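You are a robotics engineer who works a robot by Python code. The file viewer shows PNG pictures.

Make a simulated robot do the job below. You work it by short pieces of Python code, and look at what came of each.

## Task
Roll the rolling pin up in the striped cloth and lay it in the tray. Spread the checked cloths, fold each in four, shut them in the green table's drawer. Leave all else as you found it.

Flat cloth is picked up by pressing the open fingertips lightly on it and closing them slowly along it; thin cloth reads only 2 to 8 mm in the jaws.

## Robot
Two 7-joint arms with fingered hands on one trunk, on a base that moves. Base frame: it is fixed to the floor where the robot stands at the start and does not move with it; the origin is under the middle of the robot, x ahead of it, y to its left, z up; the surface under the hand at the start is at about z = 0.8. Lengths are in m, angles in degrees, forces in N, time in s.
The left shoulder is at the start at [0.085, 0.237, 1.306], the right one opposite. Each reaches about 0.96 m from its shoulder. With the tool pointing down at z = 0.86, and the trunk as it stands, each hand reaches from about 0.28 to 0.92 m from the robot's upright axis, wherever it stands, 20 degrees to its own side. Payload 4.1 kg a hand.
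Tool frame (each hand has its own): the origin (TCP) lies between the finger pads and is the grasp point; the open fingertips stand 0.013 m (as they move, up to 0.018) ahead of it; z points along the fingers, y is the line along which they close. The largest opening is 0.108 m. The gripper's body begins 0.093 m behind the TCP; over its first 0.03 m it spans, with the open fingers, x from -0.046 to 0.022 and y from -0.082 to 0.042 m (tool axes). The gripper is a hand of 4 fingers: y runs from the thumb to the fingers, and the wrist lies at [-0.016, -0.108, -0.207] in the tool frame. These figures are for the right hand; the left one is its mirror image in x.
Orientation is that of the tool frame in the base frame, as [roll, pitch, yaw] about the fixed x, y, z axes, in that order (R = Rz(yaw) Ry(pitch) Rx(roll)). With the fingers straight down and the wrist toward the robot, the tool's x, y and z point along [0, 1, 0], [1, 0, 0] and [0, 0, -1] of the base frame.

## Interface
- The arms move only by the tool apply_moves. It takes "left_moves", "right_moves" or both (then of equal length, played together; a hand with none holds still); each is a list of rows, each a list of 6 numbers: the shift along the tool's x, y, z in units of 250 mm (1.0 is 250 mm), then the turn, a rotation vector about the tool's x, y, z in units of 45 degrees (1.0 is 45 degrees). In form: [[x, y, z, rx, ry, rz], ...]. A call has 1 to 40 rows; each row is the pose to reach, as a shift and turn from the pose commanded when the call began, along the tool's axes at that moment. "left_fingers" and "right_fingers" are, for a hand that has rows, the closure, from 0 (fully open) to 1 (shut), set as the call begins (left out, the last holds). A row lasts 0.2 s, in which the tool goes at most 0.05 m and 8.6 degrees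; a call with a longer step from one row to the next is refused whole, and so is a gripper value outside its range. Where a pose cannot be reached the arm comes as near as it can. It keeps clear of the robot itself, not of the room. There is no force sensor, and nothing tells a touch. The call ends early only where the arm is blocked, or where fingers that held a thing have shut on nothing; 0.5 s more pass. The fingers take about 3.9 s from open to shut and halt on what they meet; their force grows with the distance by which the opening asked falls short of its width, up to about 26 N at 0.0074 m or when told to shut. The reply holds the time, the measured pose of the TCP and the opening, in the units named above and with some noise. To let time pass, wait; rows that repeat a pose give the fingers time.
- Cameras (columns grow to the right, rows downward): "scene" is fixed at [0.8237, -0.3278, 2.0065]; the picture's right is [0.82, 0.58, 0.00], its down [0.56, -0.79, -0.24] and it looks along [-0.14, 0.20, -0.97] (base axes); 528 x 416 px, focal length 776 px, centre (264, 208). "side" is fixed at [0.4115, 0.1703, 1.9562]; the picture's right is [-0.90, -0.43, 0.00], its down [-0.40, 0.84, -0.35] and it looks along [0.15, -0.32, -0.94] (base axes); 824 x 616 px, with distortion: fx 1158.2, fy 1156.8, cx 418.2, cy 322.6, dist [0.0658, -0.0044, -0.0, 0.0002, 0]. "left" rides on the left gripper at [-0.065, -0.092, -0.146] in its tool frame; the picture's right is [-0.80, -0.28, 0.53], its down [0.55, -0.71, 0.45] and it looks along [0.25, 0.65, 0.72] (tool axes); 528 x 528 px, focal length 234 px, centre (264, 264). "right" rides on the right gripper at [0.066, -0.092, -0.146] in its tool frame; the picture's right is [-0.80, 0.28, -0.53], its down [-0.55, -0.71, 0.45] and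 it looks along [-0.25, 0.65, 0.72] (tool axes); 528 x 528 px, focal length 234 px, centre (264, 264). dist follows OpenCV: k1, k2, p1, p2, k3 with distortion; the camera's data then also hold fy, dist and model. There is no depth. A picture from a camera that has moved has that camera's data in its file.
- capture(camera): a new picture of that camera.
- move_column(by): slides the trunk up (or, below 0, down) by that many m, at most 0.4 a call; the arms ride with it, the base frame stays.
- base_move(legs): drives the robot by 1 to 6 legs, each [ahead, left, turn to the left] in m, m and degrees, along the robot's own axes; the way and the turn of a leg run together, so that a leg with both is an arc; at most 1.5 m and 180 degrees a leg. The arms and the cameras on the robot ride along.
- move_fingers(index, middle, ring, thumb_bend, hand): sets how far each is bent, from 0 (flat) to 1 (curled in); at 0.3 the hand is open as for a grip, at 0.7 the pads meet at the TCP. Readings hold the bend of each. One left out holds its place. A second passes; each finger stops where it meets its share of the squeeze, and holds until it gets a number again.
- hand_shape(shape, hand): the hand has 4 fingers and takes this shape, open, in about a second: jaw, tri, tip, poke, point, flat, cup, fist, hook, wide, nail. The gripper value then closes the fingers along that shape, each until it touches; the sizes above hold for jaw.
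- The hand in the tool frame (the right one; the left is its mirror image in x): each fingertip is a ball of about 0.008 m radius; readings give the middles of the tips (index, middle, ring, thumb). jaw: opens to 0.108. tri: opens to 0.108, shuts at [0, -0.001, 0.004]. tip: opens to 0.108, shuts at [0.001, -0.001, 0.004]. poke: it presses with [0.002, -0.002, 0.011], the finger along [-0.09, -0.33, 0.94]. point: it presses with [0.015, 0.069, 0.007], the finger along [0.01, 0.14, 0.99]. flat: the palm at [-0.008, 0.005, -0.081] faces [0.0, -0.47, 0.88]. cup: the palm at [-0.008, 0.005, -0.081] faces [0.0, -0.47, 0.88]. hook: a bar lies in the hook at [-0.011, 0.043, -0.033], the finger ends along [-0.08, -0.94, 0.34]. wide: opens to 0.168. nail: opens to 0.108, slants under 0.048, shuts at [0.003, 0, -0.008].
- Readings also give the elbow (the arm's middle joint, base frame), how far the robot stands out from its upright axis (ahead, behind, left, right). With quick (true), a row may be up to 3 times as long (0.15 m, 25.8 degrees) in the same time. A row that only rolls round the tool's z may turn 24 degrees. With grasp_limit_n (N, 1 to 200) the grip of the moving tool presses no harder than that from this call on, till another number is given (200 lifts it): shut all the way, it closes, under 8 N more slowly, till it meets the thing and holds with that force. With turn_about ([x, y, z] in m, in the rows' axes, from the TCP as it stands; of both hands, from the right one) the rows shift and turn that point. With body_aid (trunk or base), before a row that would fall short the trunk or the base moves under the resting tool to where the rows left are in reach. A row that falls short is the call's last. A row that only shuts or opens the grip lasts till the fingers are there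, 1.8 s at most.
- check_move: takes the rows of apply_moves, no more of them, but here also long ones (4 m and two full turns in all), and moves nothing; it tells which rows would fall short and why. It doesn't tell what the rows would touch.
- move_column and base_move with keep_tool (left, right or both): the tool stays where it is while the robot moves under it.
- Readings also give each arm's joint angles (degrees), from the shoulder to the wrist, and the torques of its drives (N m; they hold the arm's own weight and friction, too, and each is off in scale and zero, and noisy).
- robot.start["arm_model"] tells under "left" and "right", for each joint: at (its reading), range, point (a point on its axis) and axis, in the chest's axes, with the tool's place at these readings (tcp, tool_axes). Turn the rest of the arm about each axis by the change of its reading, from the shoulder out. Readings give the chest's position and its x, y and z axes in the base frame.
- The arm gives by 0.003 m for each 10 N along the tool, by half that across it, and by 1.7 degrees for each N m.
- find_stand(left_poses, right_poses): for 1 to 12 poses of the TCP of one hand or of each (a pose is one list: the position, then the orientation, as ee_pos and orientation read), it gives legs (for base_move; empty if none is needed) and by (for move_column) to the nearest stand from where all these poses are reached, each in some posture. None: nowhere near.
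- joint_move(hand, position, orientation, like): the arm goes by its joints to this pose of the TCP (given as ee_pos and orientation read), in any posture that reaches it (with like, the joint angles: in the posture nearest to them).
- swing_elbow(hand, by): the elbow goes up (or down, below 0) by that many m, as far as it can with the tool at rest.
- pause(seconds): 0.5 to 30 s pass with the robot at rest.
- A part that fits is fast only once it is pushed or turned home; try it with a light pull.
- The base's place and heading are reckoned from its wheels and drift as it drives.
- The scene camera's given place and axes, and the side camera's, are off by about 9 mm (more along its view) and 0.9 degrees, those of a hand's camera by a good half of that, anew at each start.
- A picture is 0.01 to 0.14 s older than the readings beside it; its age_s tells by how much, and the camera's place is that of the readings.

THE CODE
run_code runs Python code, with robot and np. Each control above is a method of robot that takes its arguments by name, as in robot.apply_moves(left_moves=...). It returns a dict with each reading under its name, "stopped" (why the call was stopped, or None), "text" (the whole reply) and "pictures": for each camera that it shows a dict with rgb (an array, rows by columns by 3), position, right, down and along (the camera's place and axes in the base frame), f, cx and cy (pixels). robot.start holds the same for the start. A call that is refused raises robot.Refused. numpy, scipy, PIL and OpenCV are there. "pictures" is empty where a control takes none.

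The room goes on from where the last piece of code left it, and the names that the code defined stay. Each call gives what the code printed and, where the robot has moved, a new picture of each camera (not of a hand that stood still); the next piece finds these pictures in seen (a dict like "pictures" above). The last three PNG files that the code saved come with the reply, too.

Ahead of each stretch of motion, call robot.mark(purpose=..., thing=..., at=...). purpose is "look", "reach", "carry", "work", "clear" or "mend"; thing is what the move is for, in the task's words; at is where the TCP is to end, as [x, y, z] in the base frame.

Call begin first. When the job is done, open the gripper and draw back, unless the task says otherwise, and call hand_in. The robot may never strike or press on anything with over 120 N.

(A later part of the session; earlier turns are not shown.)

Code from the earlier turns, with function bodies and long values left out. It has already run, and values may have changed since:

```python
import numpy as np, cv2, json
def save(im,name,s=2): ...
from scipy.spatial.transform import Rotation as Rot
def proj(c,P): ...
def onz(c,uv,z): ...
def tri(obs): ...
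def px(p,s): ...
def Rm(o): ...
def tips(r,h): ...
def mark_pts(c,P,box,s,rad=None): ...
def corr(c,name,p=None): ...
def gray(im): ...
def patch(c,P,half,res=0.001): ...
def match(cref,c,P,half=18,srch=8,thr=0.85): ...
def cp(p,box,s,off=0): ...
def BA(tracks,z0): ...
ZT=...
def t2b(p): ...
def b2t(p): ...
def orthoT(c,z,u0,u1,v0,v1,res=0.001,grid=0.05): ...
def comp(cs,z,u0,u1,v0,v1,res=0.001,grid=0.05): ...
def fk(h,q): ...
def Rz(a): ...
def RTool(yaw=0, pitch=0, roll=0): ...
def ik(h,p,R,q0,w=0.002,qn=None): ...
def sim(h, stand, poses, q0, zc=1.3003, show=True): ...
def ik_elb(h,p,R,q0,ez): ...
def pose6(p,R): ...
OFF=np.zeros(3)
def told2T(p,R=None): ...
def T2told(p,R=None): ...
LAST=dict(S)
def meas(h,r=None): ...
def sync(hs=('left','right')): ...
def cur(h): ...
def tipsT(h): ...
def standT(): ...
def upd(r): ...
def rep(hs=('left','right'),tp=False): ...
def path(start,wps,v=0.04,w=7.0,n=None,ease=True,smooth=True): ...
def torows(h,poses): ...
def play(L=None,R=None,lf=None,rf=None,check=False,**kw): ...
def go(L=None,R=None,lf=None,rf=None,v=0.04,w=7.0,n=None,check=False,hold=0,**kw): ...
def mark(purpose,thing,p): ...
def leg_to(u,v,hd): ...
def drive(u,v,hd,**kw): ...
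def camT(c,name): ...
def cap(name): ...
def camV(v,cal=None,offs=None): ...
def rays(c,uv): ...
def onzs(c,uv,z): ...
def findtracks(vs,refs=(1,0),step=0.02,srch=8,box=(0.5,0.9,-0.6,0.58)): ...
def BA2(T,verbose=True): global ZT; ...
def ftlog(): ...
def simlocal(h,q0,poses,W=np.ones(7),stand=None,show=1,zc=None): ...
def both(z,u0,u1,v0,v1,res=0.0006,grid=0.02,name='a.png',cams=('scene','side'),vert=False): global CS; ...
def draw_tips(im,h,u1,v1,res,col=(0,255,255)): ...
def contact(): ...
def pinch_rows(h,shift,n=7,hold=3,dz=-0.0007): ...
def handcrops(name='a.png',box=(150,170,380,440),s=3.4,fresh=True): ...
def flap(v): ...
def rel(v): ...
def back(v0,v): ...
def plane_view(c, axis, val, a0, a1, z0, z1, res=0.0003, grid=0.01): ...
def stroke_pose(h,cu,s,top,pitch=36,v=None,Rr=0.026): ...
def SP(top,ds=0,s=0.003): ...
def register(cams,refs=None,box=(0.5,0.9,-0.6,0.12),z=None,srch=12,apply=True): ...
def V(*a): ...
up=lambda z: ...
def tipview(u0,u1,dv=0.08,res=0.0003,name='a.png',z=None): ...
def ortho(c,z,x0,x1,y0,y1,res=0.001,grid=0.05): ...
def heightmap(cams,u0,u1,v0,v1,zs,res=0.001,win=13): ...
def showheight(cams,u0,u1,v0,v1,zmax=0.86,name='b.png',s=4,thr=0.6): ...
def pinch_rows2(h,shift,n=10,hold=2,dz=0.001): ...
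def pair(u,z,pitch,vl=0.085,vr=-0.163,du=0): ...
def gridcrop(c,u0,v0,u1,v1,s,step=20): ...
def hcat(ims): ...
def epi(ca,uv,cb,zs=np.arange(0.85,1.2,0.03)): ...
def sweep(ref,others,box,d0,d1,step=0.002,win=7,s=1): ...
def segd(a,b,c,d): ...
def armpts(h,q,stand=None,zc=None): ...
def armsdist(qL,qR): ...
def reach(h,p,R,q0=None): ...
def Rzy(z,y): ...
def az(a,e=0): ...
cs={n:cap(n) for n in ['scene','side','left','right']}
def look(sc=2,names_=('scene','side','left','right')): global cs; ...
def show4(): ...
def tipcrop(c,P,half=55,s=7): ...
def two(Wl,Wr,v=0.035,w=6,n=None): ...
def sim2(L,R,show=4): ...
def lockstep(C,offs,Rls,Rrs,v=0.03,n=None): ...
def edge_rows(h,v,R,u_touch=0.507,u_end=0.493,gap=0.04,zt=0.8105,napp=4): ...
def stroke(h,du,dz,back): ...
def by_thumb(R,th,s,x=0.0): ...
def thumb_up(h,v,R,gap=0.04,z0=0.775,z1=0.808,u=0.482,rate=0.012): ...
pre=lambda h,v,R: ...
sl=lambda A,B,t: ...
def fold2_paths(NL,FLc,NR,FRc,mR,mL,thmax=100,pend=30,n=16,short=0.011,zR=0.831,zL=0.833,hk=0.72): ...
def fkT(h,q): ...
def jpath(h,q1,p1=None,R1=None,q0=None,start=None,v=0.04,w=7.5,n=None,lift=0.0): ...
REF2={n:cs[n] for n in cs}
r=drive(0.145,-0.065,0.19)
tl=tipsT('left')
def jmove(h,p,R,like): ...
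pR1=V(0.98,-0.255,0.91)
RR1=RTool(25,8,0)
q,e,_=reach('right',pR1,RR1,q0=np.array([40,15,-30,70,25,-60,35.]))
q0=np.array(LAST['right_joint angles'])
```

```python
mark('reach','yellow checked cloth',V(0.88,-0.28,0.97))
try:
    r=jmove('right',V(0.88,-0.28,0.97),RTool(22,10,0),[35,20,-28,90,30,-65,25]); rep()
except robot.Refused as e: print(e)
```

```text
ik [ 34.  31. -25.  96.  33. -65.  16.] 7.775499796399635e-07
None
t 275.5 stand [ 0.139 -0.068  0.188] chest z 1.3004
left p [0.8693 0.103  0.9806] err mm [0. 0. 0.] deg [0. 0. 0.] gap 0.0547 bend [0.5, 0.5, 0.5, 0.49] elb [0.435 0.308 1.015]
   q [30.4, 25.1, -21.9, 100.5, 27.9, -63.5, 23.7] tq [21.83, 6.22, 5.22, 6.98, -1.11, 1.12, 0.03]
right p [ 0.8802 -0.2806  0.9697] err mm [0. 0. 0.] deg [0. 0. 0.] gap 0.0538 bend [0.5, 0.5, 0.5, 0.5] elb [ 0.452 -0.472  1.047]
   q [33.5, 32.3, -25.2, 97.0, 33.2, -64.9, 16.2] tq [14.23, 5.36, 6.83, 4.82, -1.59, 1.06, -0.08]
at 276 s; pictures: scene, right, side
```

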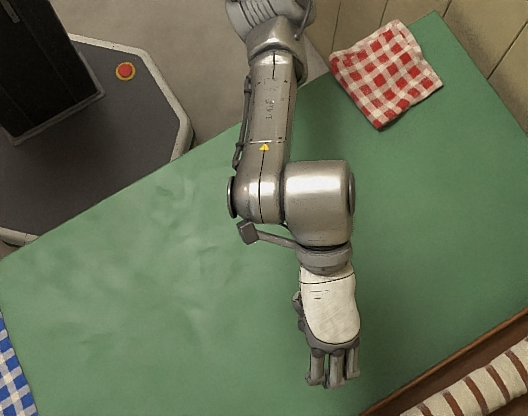

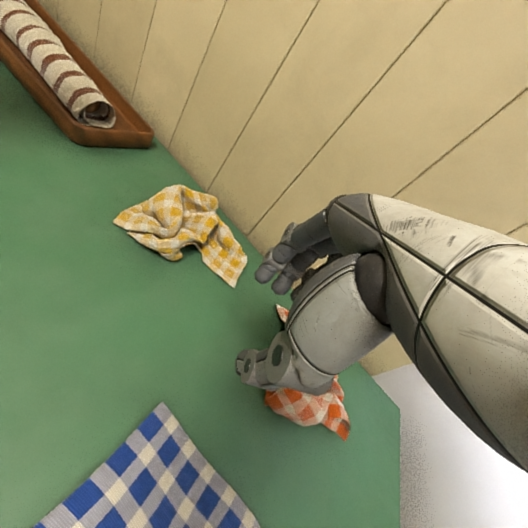

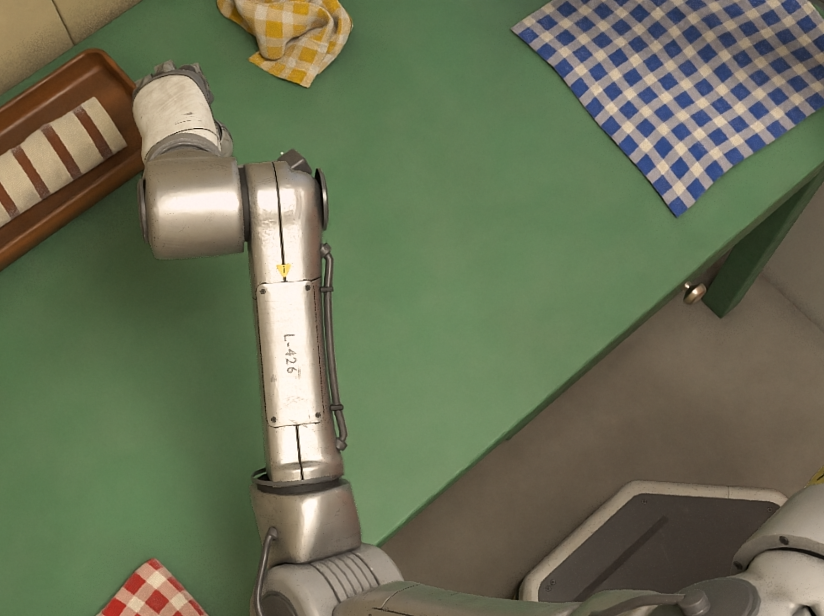

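```python
L,R_=two([(V(0.945,-0.035,0.875),RTool(-15,3,0))],[(V(1.015,-0.24,0.865),RTool(28,6,0))],0.035,6)
sim2(L,R_,10); r=play(L=L,R=R_,check=True)
if 'every row is in reach' in r['text']:
    mark('reach','yellow checked cloth',R_[-1][0])
    r=play(L=L,R=R_,lf=0.63,rf=0.63); print(r['stopped']); rep()
    look()
    def cropat(c,P,half,s,step=10):
        m=proj(c,np.array(P))[0].astype(int); H,Wd=c['rgb'].shape[:2]
        x0=int(np.clip(m[0]-half,0,Wd-2*half)); y0=int(np.clip(m[1]-half,0,H-2*half))
        return gridcrop(c,x0,y0,x0+2*half,y0+2*half,s,step)
    save(cropat(cs['left'],V(1.03,-0.13,0.82),110,5,20),'a.png',1); save(cropat(cs['right'],V(1.03,-0.12,0.82),130,4.5,20),'b.png',1)
```

```text
0 [0.877 0.09  0.97 ] err 0.000 [ 32  24 -23  97  27 -63  24] elb [0.445 0.293 1.018]
6 [ 0.945 -0.035  0.875] err 0.000 [ 50   6 -35  56  17 -56  28] elb [0.524 0.149 1.07 ]
0 [ 0.893 -0.277  0.96 ] err 0.000 [ 36  31 -26  92  34 -63  15] elb [ 0.462 -0.463  1.051]
6 [ 1.015 -0.24   0.865] err 0.000 [ 64  14 -34  23  62 -38 -23] elb [ 0.581 -0.306  1.161]
min arm dist 0.219
every row is in reach
left fingertips at the last pose, as now bent (base frame): [[0.88, -0.44, 0.873], [0.891, -0.425, 0.873], [0.902, -0.411, 0.877], [0.832, -0.387, 0.87]]
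right fingertips at the last pose, as now bent (base frame): [[0.875, -0.614, 0.865], [0.877, -0.633, 0.865], [0.878, -0.651, 0.869], [0.807, -0.632, 0.859]]
None
t 278.1 stand [ 0.139 -0.068  0.188] chest z 1.3011
left p [ 0.945  -0.0357  0.8747] err mm [-0.  -0.7 -0.3] deg [-0.2  0.1 -0.1] gap 0.0416 bend [0.55, 0.55, 0.55, 0.54] elb [0.527 0.162 1.072]
   q [50.1, 7.9, -38.8, 57.2, 18.6, -55.5, 30.5] tq [26.78, 1.99, 5.3, 6.94, -1.34, 0.81, 0.11]
right p [ 1.0148 -0.2395  0.8647] err mm [-0.2  0.5 -0.3] deg [ 0.1  0.2 -0.2] gap 0.0409 bend [0.55, 0.56, 0.55, 0.54] elb [ 0.572 -0.322  1.143]
   q [60.2, 15.8, -33.5, 30.7, 56.8, -40.1, -17.8] tq [19.29, 5.49, 3.49, 4.92, -0.98, 0.94, -0.14]
at 278 s; pictures: scene, right, left, side, a.png, b.png
```

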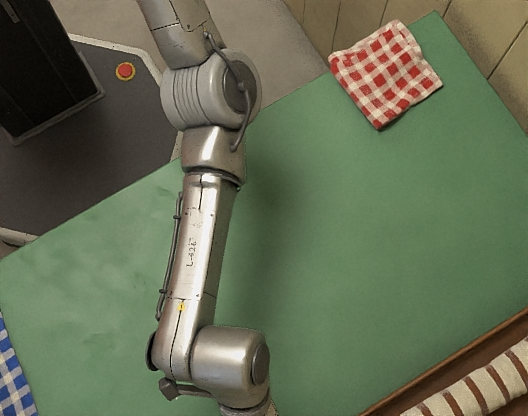

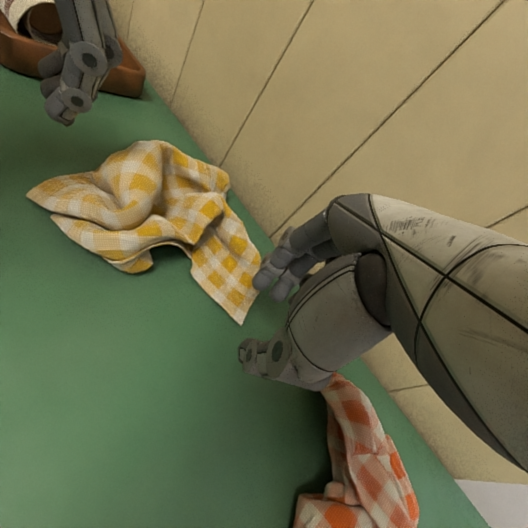

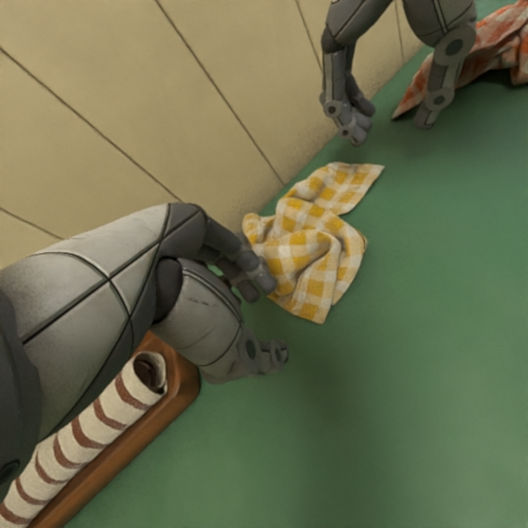

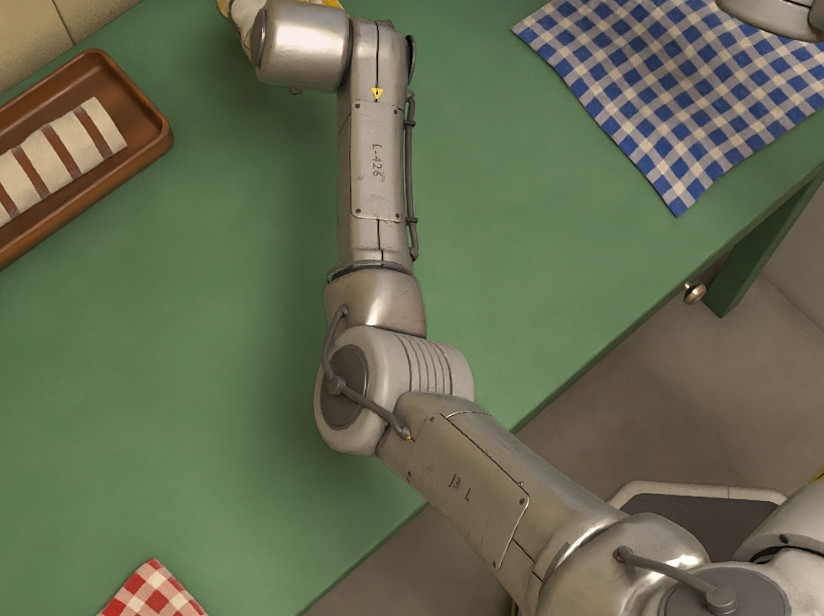

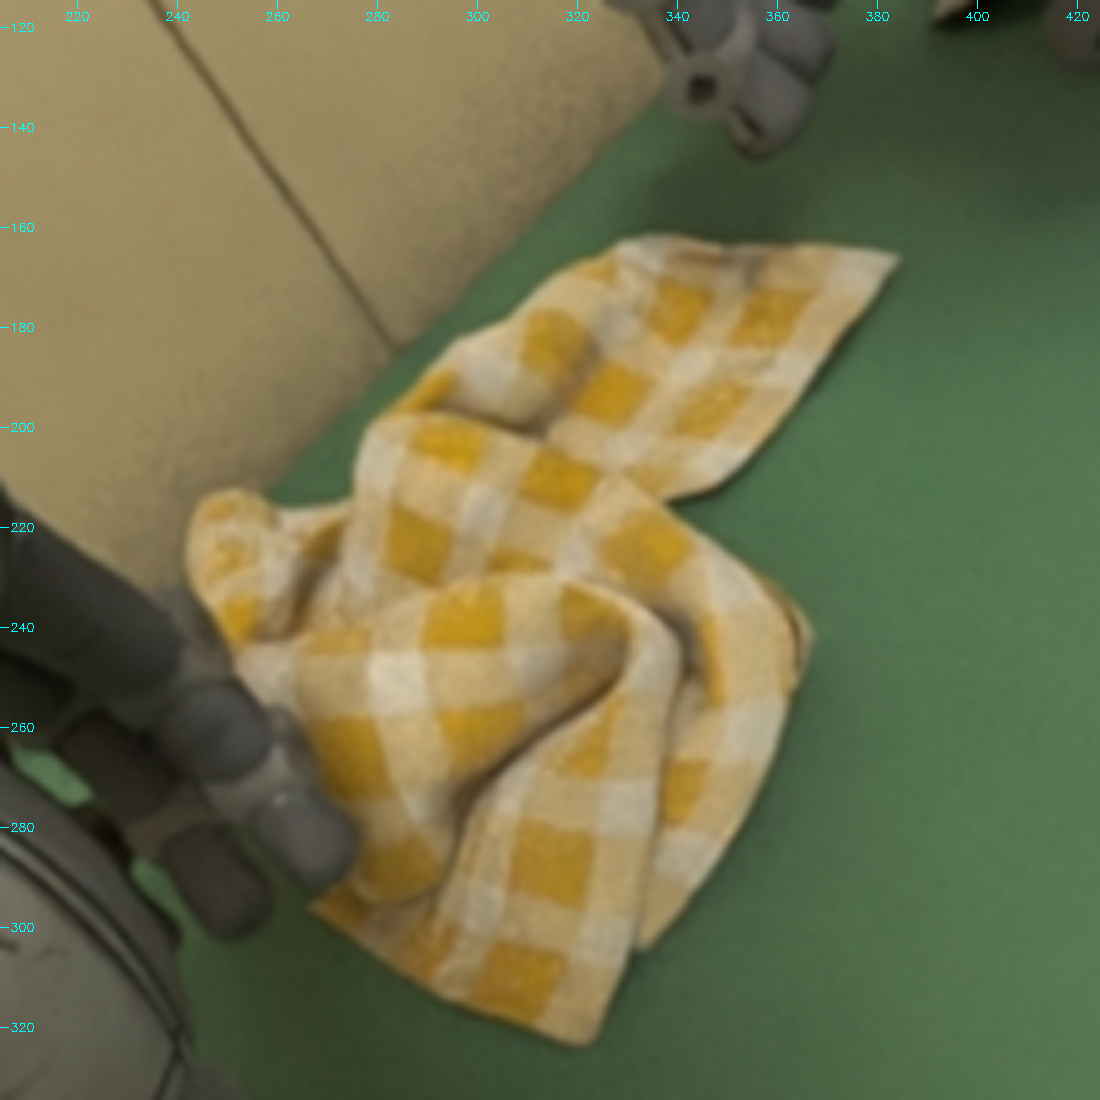

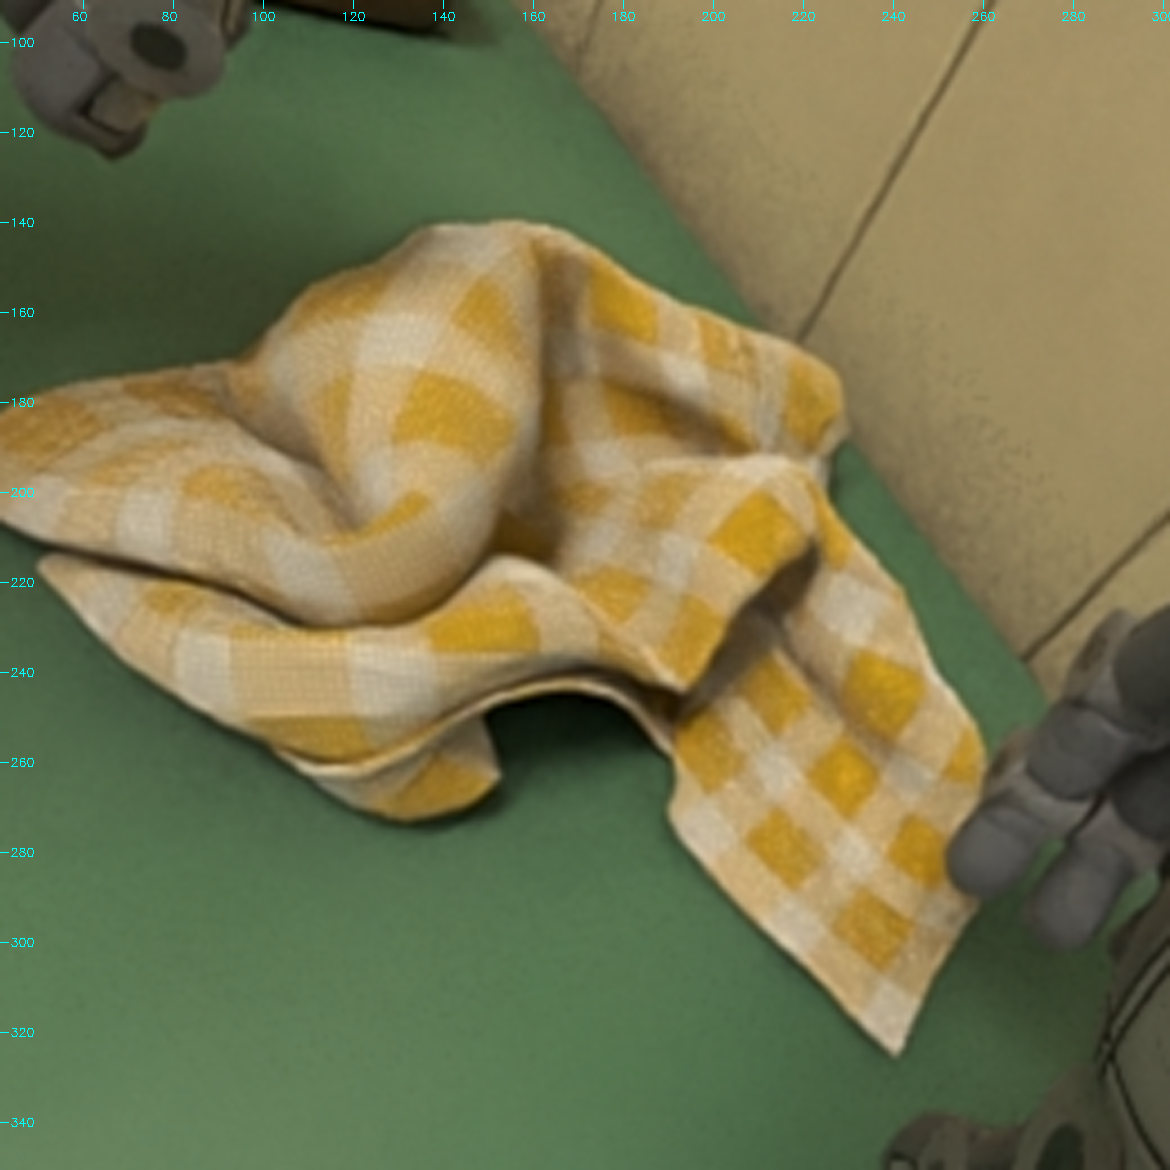

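```python
Wc,e=tri([(cs['left'],(384.3,166)),(cs['right'],(241,324.3))]); print(Wc,e,onz(cs['right'],(241,324.3),ZT))
print(onz(cs['right'],(191,272),ZT),onz(cs['right'],(259,290),ZT))
RD=RTool(25,20,0); Wc=onz(cs['right'],(241,324.3),ZT)
th=Wc+0.03*az(57); th[2]=0.8078
pD=th+RD[:,1]*0.0085-RD[:,2]*0.0035; print(pD)
R1=path(cur('right'),[(pD+V(-0.005,-0.003,0.025),RD),(pD+up(0.006),RD),(pD,RD)],0.02,6)
RD2=RTool(15,20,0); th2=V(0.70,-0.10,0.8078); pD2=th2+RD2[:,1]*0.0085-RD2[:,2]*0.0035
R2=path(R1[-1],[(pD2,RD2)],0.035,6)
sim2(None,R1+R2,4); r=play(R=R1+R2,check=True)
```

```text
[ 1.0347 -0.2391  0.8056] [array([-0.7, -0.3]), array([-0.6,  0.7])] [ 1.0371 -0.239   0.8038]
[ 1.0251 -0.1693  0.8038] [ 1.0848 -0.2216  0.8038]
[ 1.0596 -0.2109  0.814 ]
0 [ 1.023 -0.235  0.863] err 0.006 [ 69  15 -61  17  92 -30 -27] elb [ 0.589 -0.295  1.182]
4 [ 1.06  -0.211  0.82 ] err 1.443 [ -66  -23 -147    2 -164 -115  172] elb [-0.081 -0.082  1.149]
8 [ 0.983 -0.186  0.814] err 1.366 [ -66  -23 -147    2 -164 -115  172] elb [-0.081 -0.082  1.149]
12 [ 0.862 -0.148  0.814] err 1.245 [ -66  -23 -147    2 -164 -115  172] elb [-0.081 -0.082  1.149]
16 [ 0.741 -0.109  0.814] err 1.125 [ -66  -23 -147    2 -164 -115  172] elb [-0.081 -0.082  1.149]
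18 [ 0.707 -0.098  0.814] err 1.091 [ -66  -23 -147    2 -164 -115  172] elb [-0.081 -0.082  1.149]
min arm dist 0.041
right hand would fall short: row 2, 3, 4, 5, 6, 7 (row 2: the arm is stretched; short by 0.013 m and 3.0 degrees; another posture of the arm reaches the last pose; with body_aid the robot looks for a place from which the rows are in reach)
right fingertips at the last pose, as now bent (base frame): [[0.641, -0.37, 0.819], [0.638, -0.388, 0.82], [0.635, -0.406, 0.824], [0.588, -0.373, 0.802]]
at 278 s; pictures: scene, side
```

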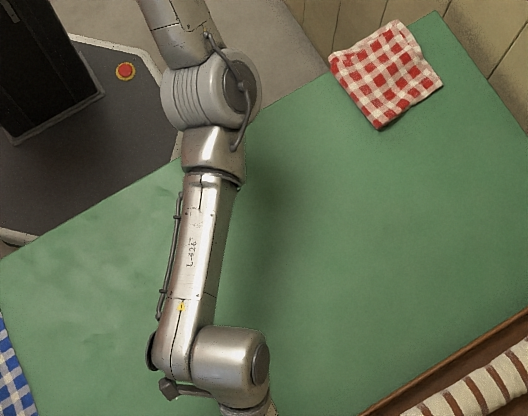

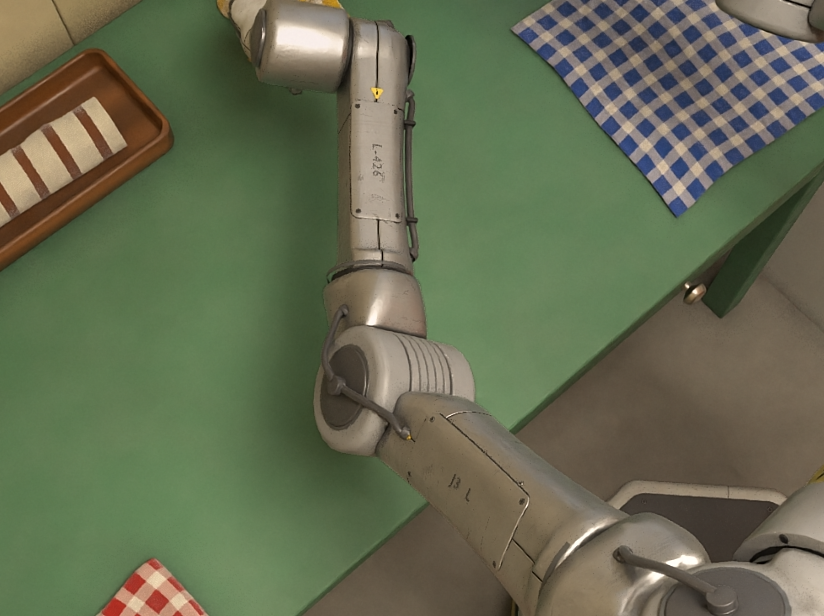

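```python
mark('reach','yellow checked cloth',pD)
s=standT(); r=drive(s[0]+0.045,s[1],0.19); print(r['stopped']); rep()
look()
Wc=onz(cs['right'],(0,0),ZT)
save(hcat([cropat(cs['left'],V(1.04,-0.22,0.805),60,6,10),cropat(cs['right'],V(1.04,-0.22,0.805),90,4,20)]),'a.png',1)
both(ZT,0.98,1.14,-0.28,-0.12,0.0002,0.01,'b.png',cams=('left','right'))
```

```text
None
t 279.6 stand [ 0.182 -0.065  0.188] chest z 1.3011
left p [ 0.9887 -0.035   0.8753] err mm [0. 0. 0.] deg [0. 0. 0.] gap 0.0416 bend [0.55, 0.55, 0.55, 0.54] elb [0.571 0.162 1.072]
   q [50.1, 7.9, -38.8, 57.3, 18.6, -55.6, 30.5] tq [26.64, 2.56, 4.08, 7.2, -1.27, 0.98, 0.18]
right p [ 1.0588 -0.2391  0.8655] err mm [0. 0. 0.] deg [0. 0. 0.] gap 0.0409 bend [0.55, 0.56, 0.55, 0.54] elb [ 0.617 -0.322  1.143]
   q [60.2, 15.8, -33.5, 30.8, 56.7, -40.2, -17.8] tq [19.39, 5.32, 3.26, 4.64, -0.92, 1.04, -0.09]
at 280 s; pictures: scene, right, left, side, a.png, b.png
```

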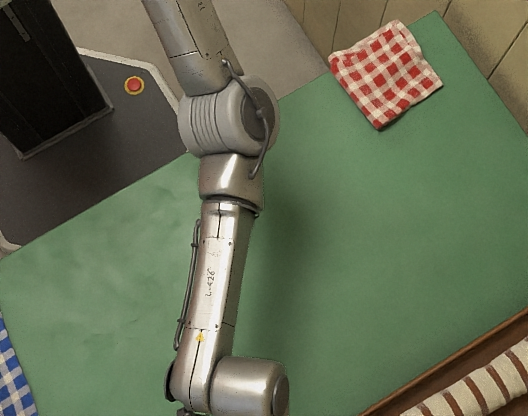

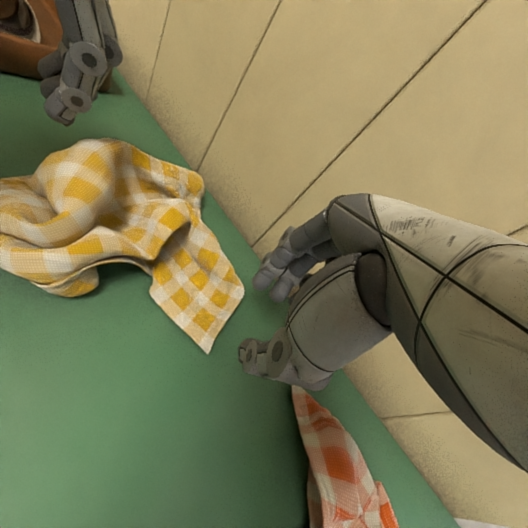

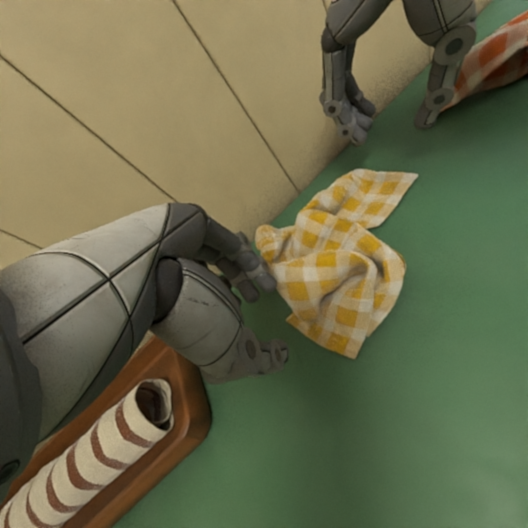

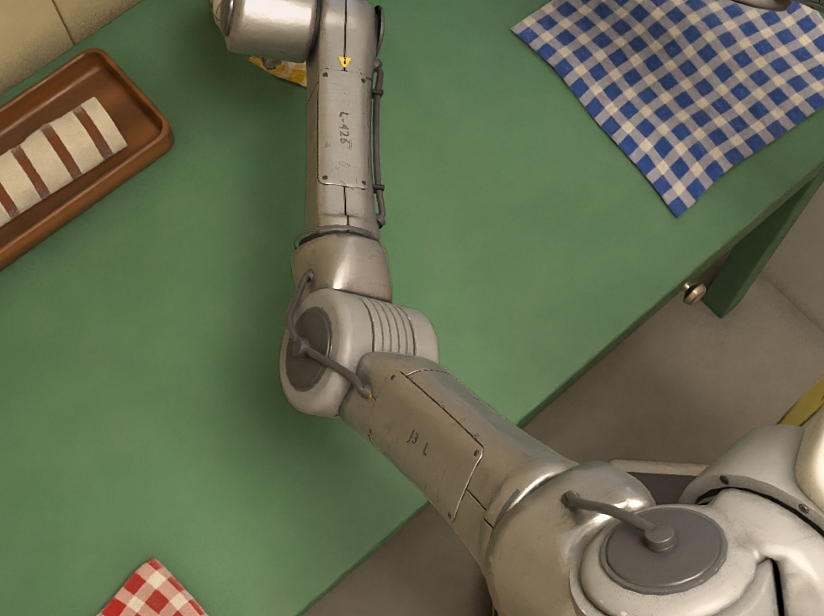

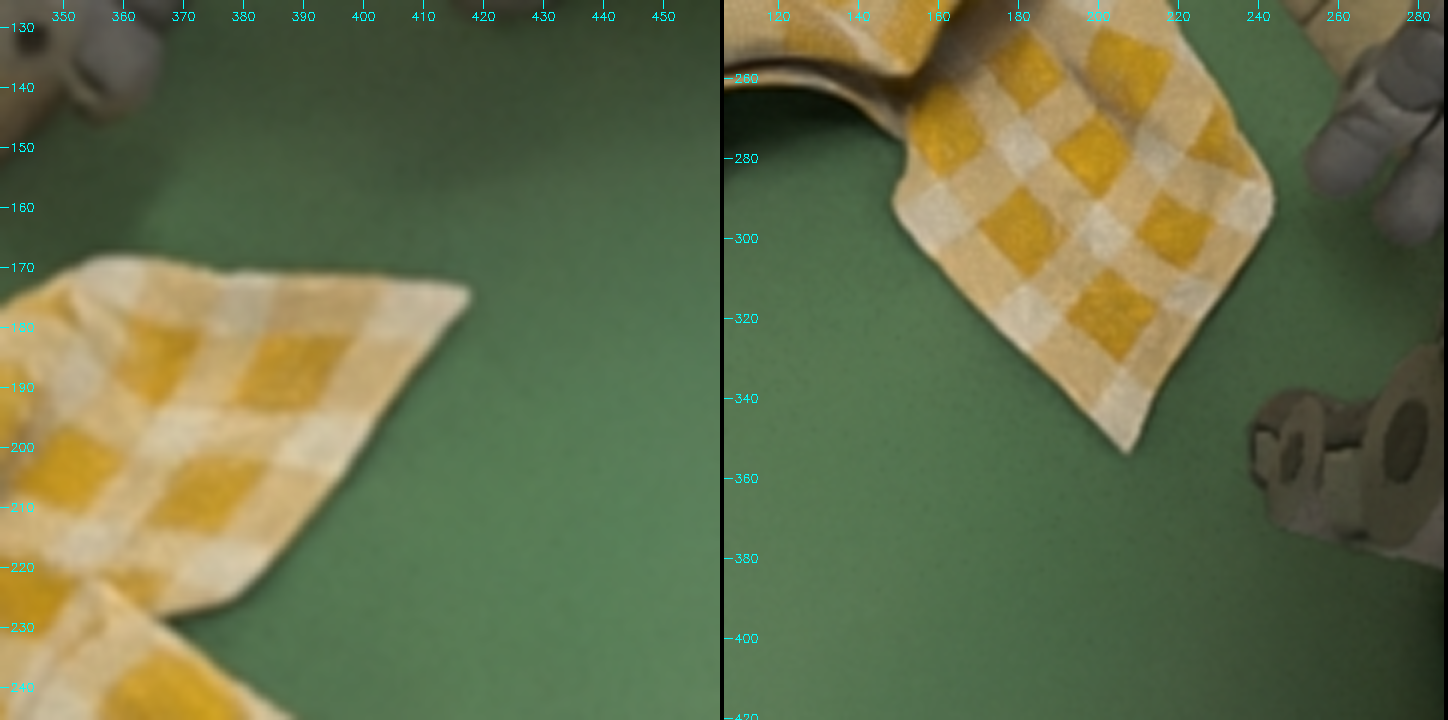

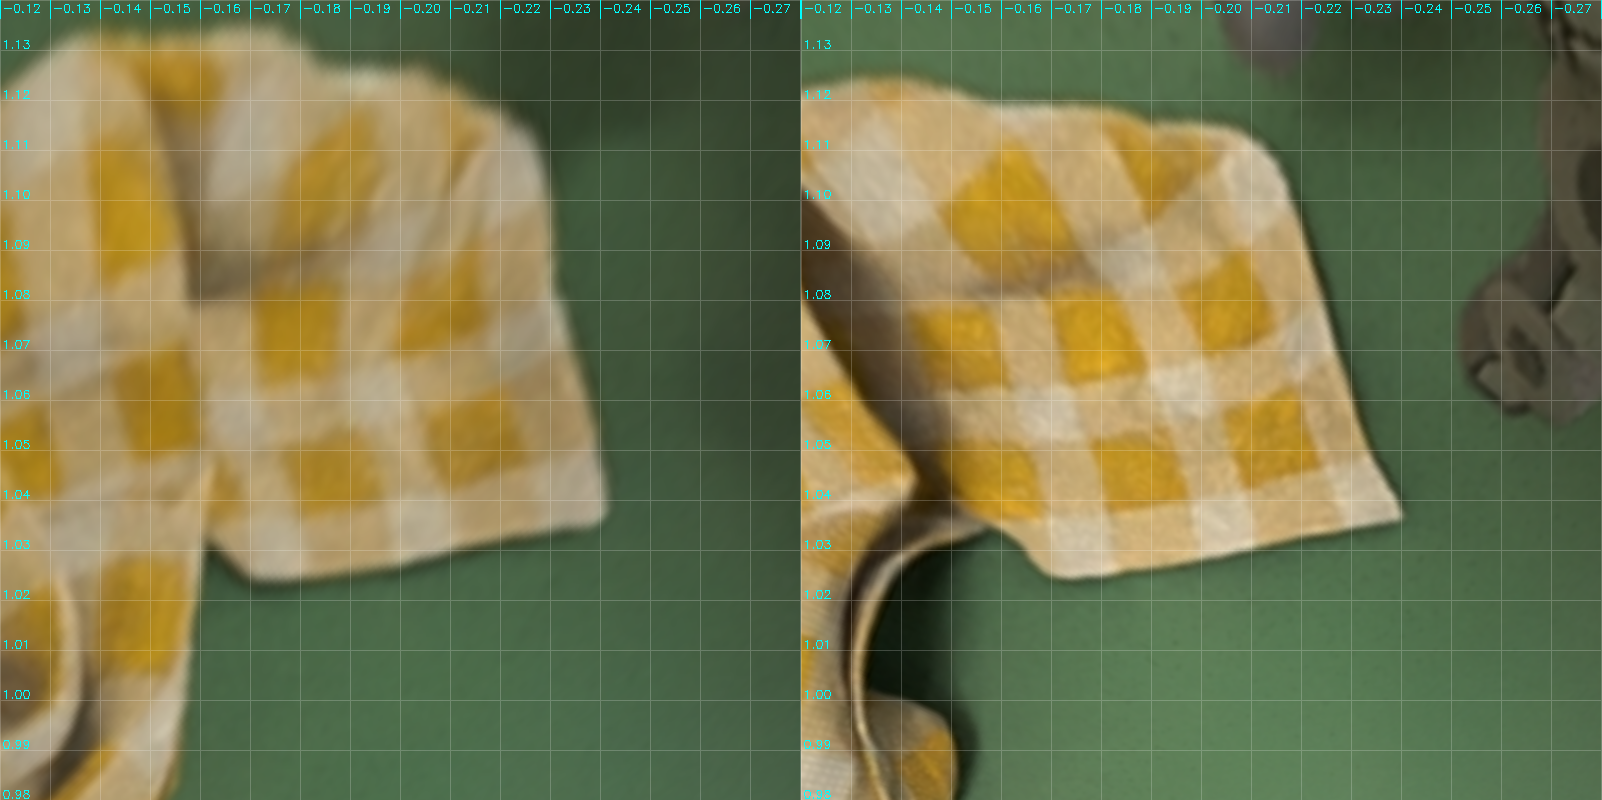

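```python
RD=RTool(15,22,0); sD=0.0155
def at_thumb(R,th,s): return np.array(th)+R[:,1]*s-R[:,2]*0.003
th=V(1.056,-0.207,0.8062); pD=at_thumb(RD,th,sD)
R1=path(cur('right'),[(pD+V(-0.005,-0.003,0.028),RD),(pD+up(0.006),RD),(pD,RD)],0.015,5)
L1=path(cur('left'),[(V(0.97,0.0,0.91),RTool(-14,5,-3)),(V(0.88,0.10,0.96),RTool(-12,10,-8))],0.035,6)
print(len(R1),len(L1)); r=play(L=L1,R=R1,check=True)
if 'every row is in reach' in r['text']:
    mark('reach','yellow checked cloth',pD)
    r=play(L=L1,R=R1,rf=0.86); print(r['stopped']); rep(tp=True)
    look(); save(hcat([cropat(cs['left'],V(1.04,-0.22,0.805),60,6,10),tipcrop(cs['right'],tipsT('right'),90,4)]),'a.png',1)
```

```text
8 8
every row is in reach
left fingertips at the last pose, as now bent (base frame): [[0.869, -0.285, 0.962], [0.88, -0.27, 0.959], [0.89, -0.255, 0.961], [0.83, -0.244, 0.952]]
right fingertips at the last pose, as now bent (base frame): [[0.933, -0.609, 0.821], [0.93, -0.628, 0.821], [0.927, -0.646, 0.825], [0.88, -0.613, 0.801]]
None
t 281.7 stand [ 0.182 -0.065  0.188] chest z 1.3012
left p [0.8798 0.1007 0.9602] err mm [-0.2  0.7  0.2] deg [-0.1 -0.1 -0.2] gap 0.0416 bend [0.55, 0.55, 0.55, 0.54] elb [0.467 0.315 1.01 ]
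   q [28.5, 26.2, -26.1, 104.7, 23.3, -69.4, 31.0] tq [20.0, 6.76, 5.57, 7.63, -1.07, 0.93, 0.2]
   tips [[-0.0088, 0.0281, 0.0042], [0.0101, 0.0282, 0.0041], [0.0278, 0.0275, -0.0001], [0.0025, -0.028, 0.0028]] z [0.9623 0.9597 0.9613 0.9522]
right p [ 1.0693 -0.2029  0.8165] err mm [0.5 0.6 1.7] deg [0.2 0.1 0.1] gap 0.0126 bend [0.65, 0.65, 0.65, 0.66] elb [ 0.579 -0.286  1.08 ]
   q [51.0, 7.3, -28.0, 28.2, 21.5, -13.8, 12.6] tq [15.73, 3.36, 2.37, 4.57, -1.13, 0.35, -0.04]
   tips [[0.0095, 0.0143, 0.0043], [-0.0097, 0.0154, 0.0041], [-0.0278, 0.0149, -0.0005], [0.0007, -0.0104, 0.0018]] z [0.8179 0.8184 0.8224 0.8109]
at 282 s; pictures: scene, right, left, side, a.png
```

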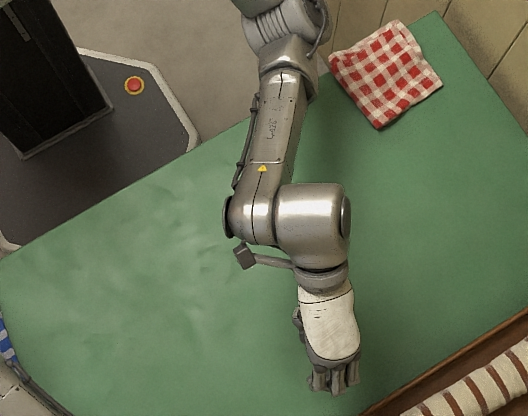

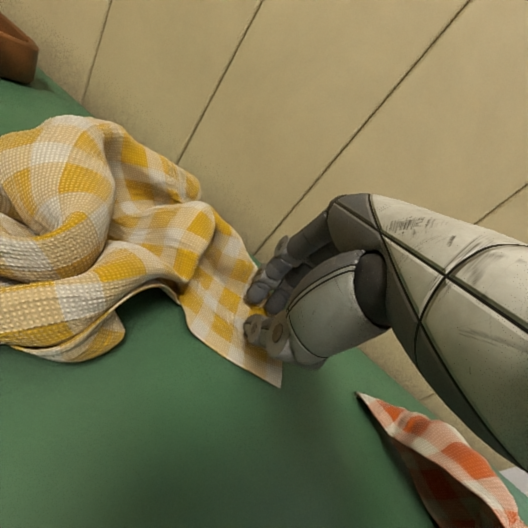

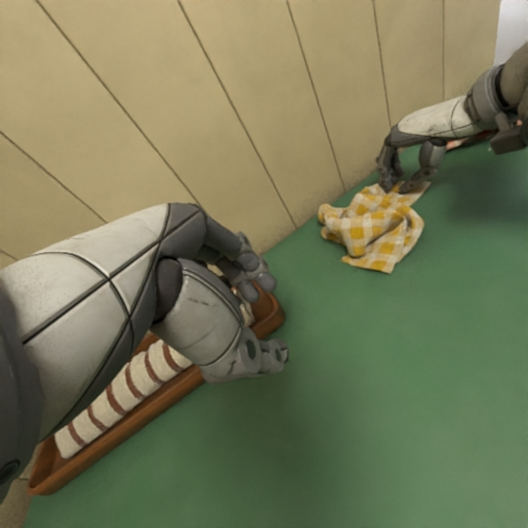

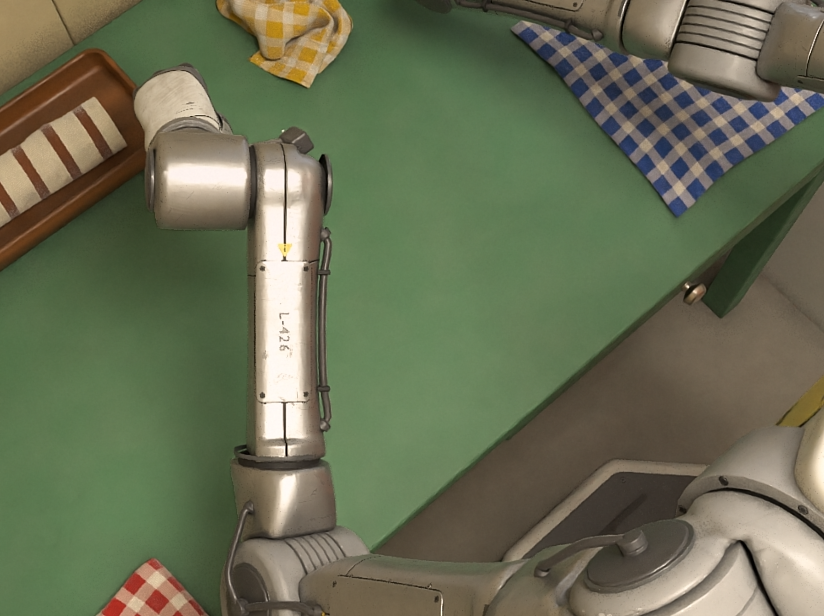

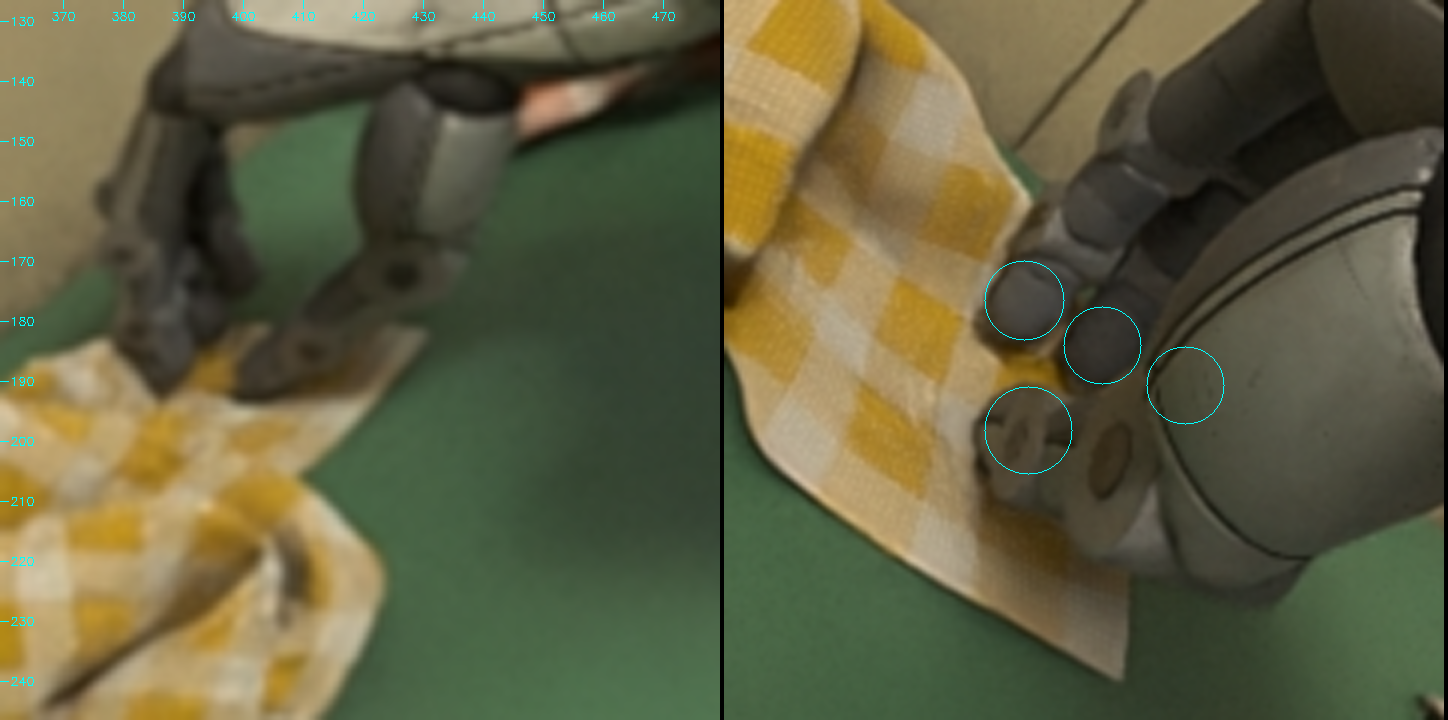

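```python
p,R=cur('right'); z=p[2]-0.001
R2=path((V(p[0],p[1],z),R),[(V(0.95,-0.18,z),R),(V(0.735,-0.11,z),R)],0.032,6)
L2=path(cur('left'),[(V(0.82,0.17,0.96),RTool(-15,10,-10))],0.02,6,n=len(R2))
sim2(L2,R2,5)
mark('carry','yellow checked cloth',R2[-1][0])
r=play(L=L2,R=R2); print(r['stopped']); rep(tp=True)
look(); both(ZT,0.65,1.10,-0.32,0.1,0.0005,0.05,'a.png')
```

```text
0 [0.877 0.103 0.96 ] err 0.000 [ 28  26 -26 104  24 -69  31] elb [0.465 0.316 1.011]
5 [0.852 0.133 0.96 ] err 0.000 [ 24  30 -23 109  28 -69  29] elb [0.439 0.345 1.01 ]
10 [0.826 0.163 0.96 ] err 0.000 [ 20  34 -20 114  33 -68  26] elb [0.411 0.373 1.011]
12 [0.82 0.17 0.96] err 0.000 [ 19  35 -20 115  34 -68  26] elb [0.405 0.379 1.012]
0 [ 1.053 -0.201  0.814] err 0.000 [ 47   7 -26  35  15 -17  16] elb [ 0.561 -0.295  1.06 ]
5 [ 0.908 -0.169  0.814] err 0.000 [ 20   7 -24  79  -4 -37  22] elb [ 0.416 -0.325  0.952]
10 [ 0.767 -0.123  0.814] err 0.000 [  1   2 -30 100 -18 -44  23] elb [ 0.286 -0.298  0.918]
12 [ 0.735 -0.11   0.814] err 0.000 [ -3   0 -32 103 -21 -44  23] elb [ 0.256 -0.288  0.917]
min arm dist 0.343
None
t 285.6 stand [ 0.182 -0.065  0.188] chest z 1.3009
left p [0.8201 0.1698 0.9601] err mm [ 0.1 -0.2  0.1] deg [-0.3  0.   0.3] gap 0.0416 bend [0.55, 0.55, 0.55, 0.54] elb [0.404 0.383 1.013]
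   q [19.0, 36.0, -20.3, 115.2, 33.9, -67.2, 27.0] tq [17.58, 8.94, 6.71, 6.21, -1.16, 1.08, -0.01]
   tips [[-0.0088, 0.0281, 0.0042], [0.0101, 0.0282, 0.0041], [0.0278, 0.0275, -0.0001], [0.0025, -0.028, 0.0028]] z [0.9625 0.9593 0.9601 0.9521]
right p [ 0.7352 -0.1093  0.8196] err mm [0.2 0.7 5.8] deg [ 0.1 -0.2  0.1] gap 0.0161 bend [0.64, 0.64, 0.64, 0.64] elb [ 0.301 -0.372  0.925]
   q [3.5, 13.7, -44.0, 103.6, -25.4, -47.9, 45.1] tq [2.65, -0.36, 0.67, 3.1, 0.18, -0.63, -0.2]
   tips [[0.0084, 0.015, 0.0056], [-0.0097, 0.0154, 0.0041], [-0.028, 0.0165, 0.0001], [-0.0001, -0.0154, 0.0029]] z [0.8201 0.8216 0.8257 0.8111]
at 286 s; pictures: scene, right, left, side, a.png
```

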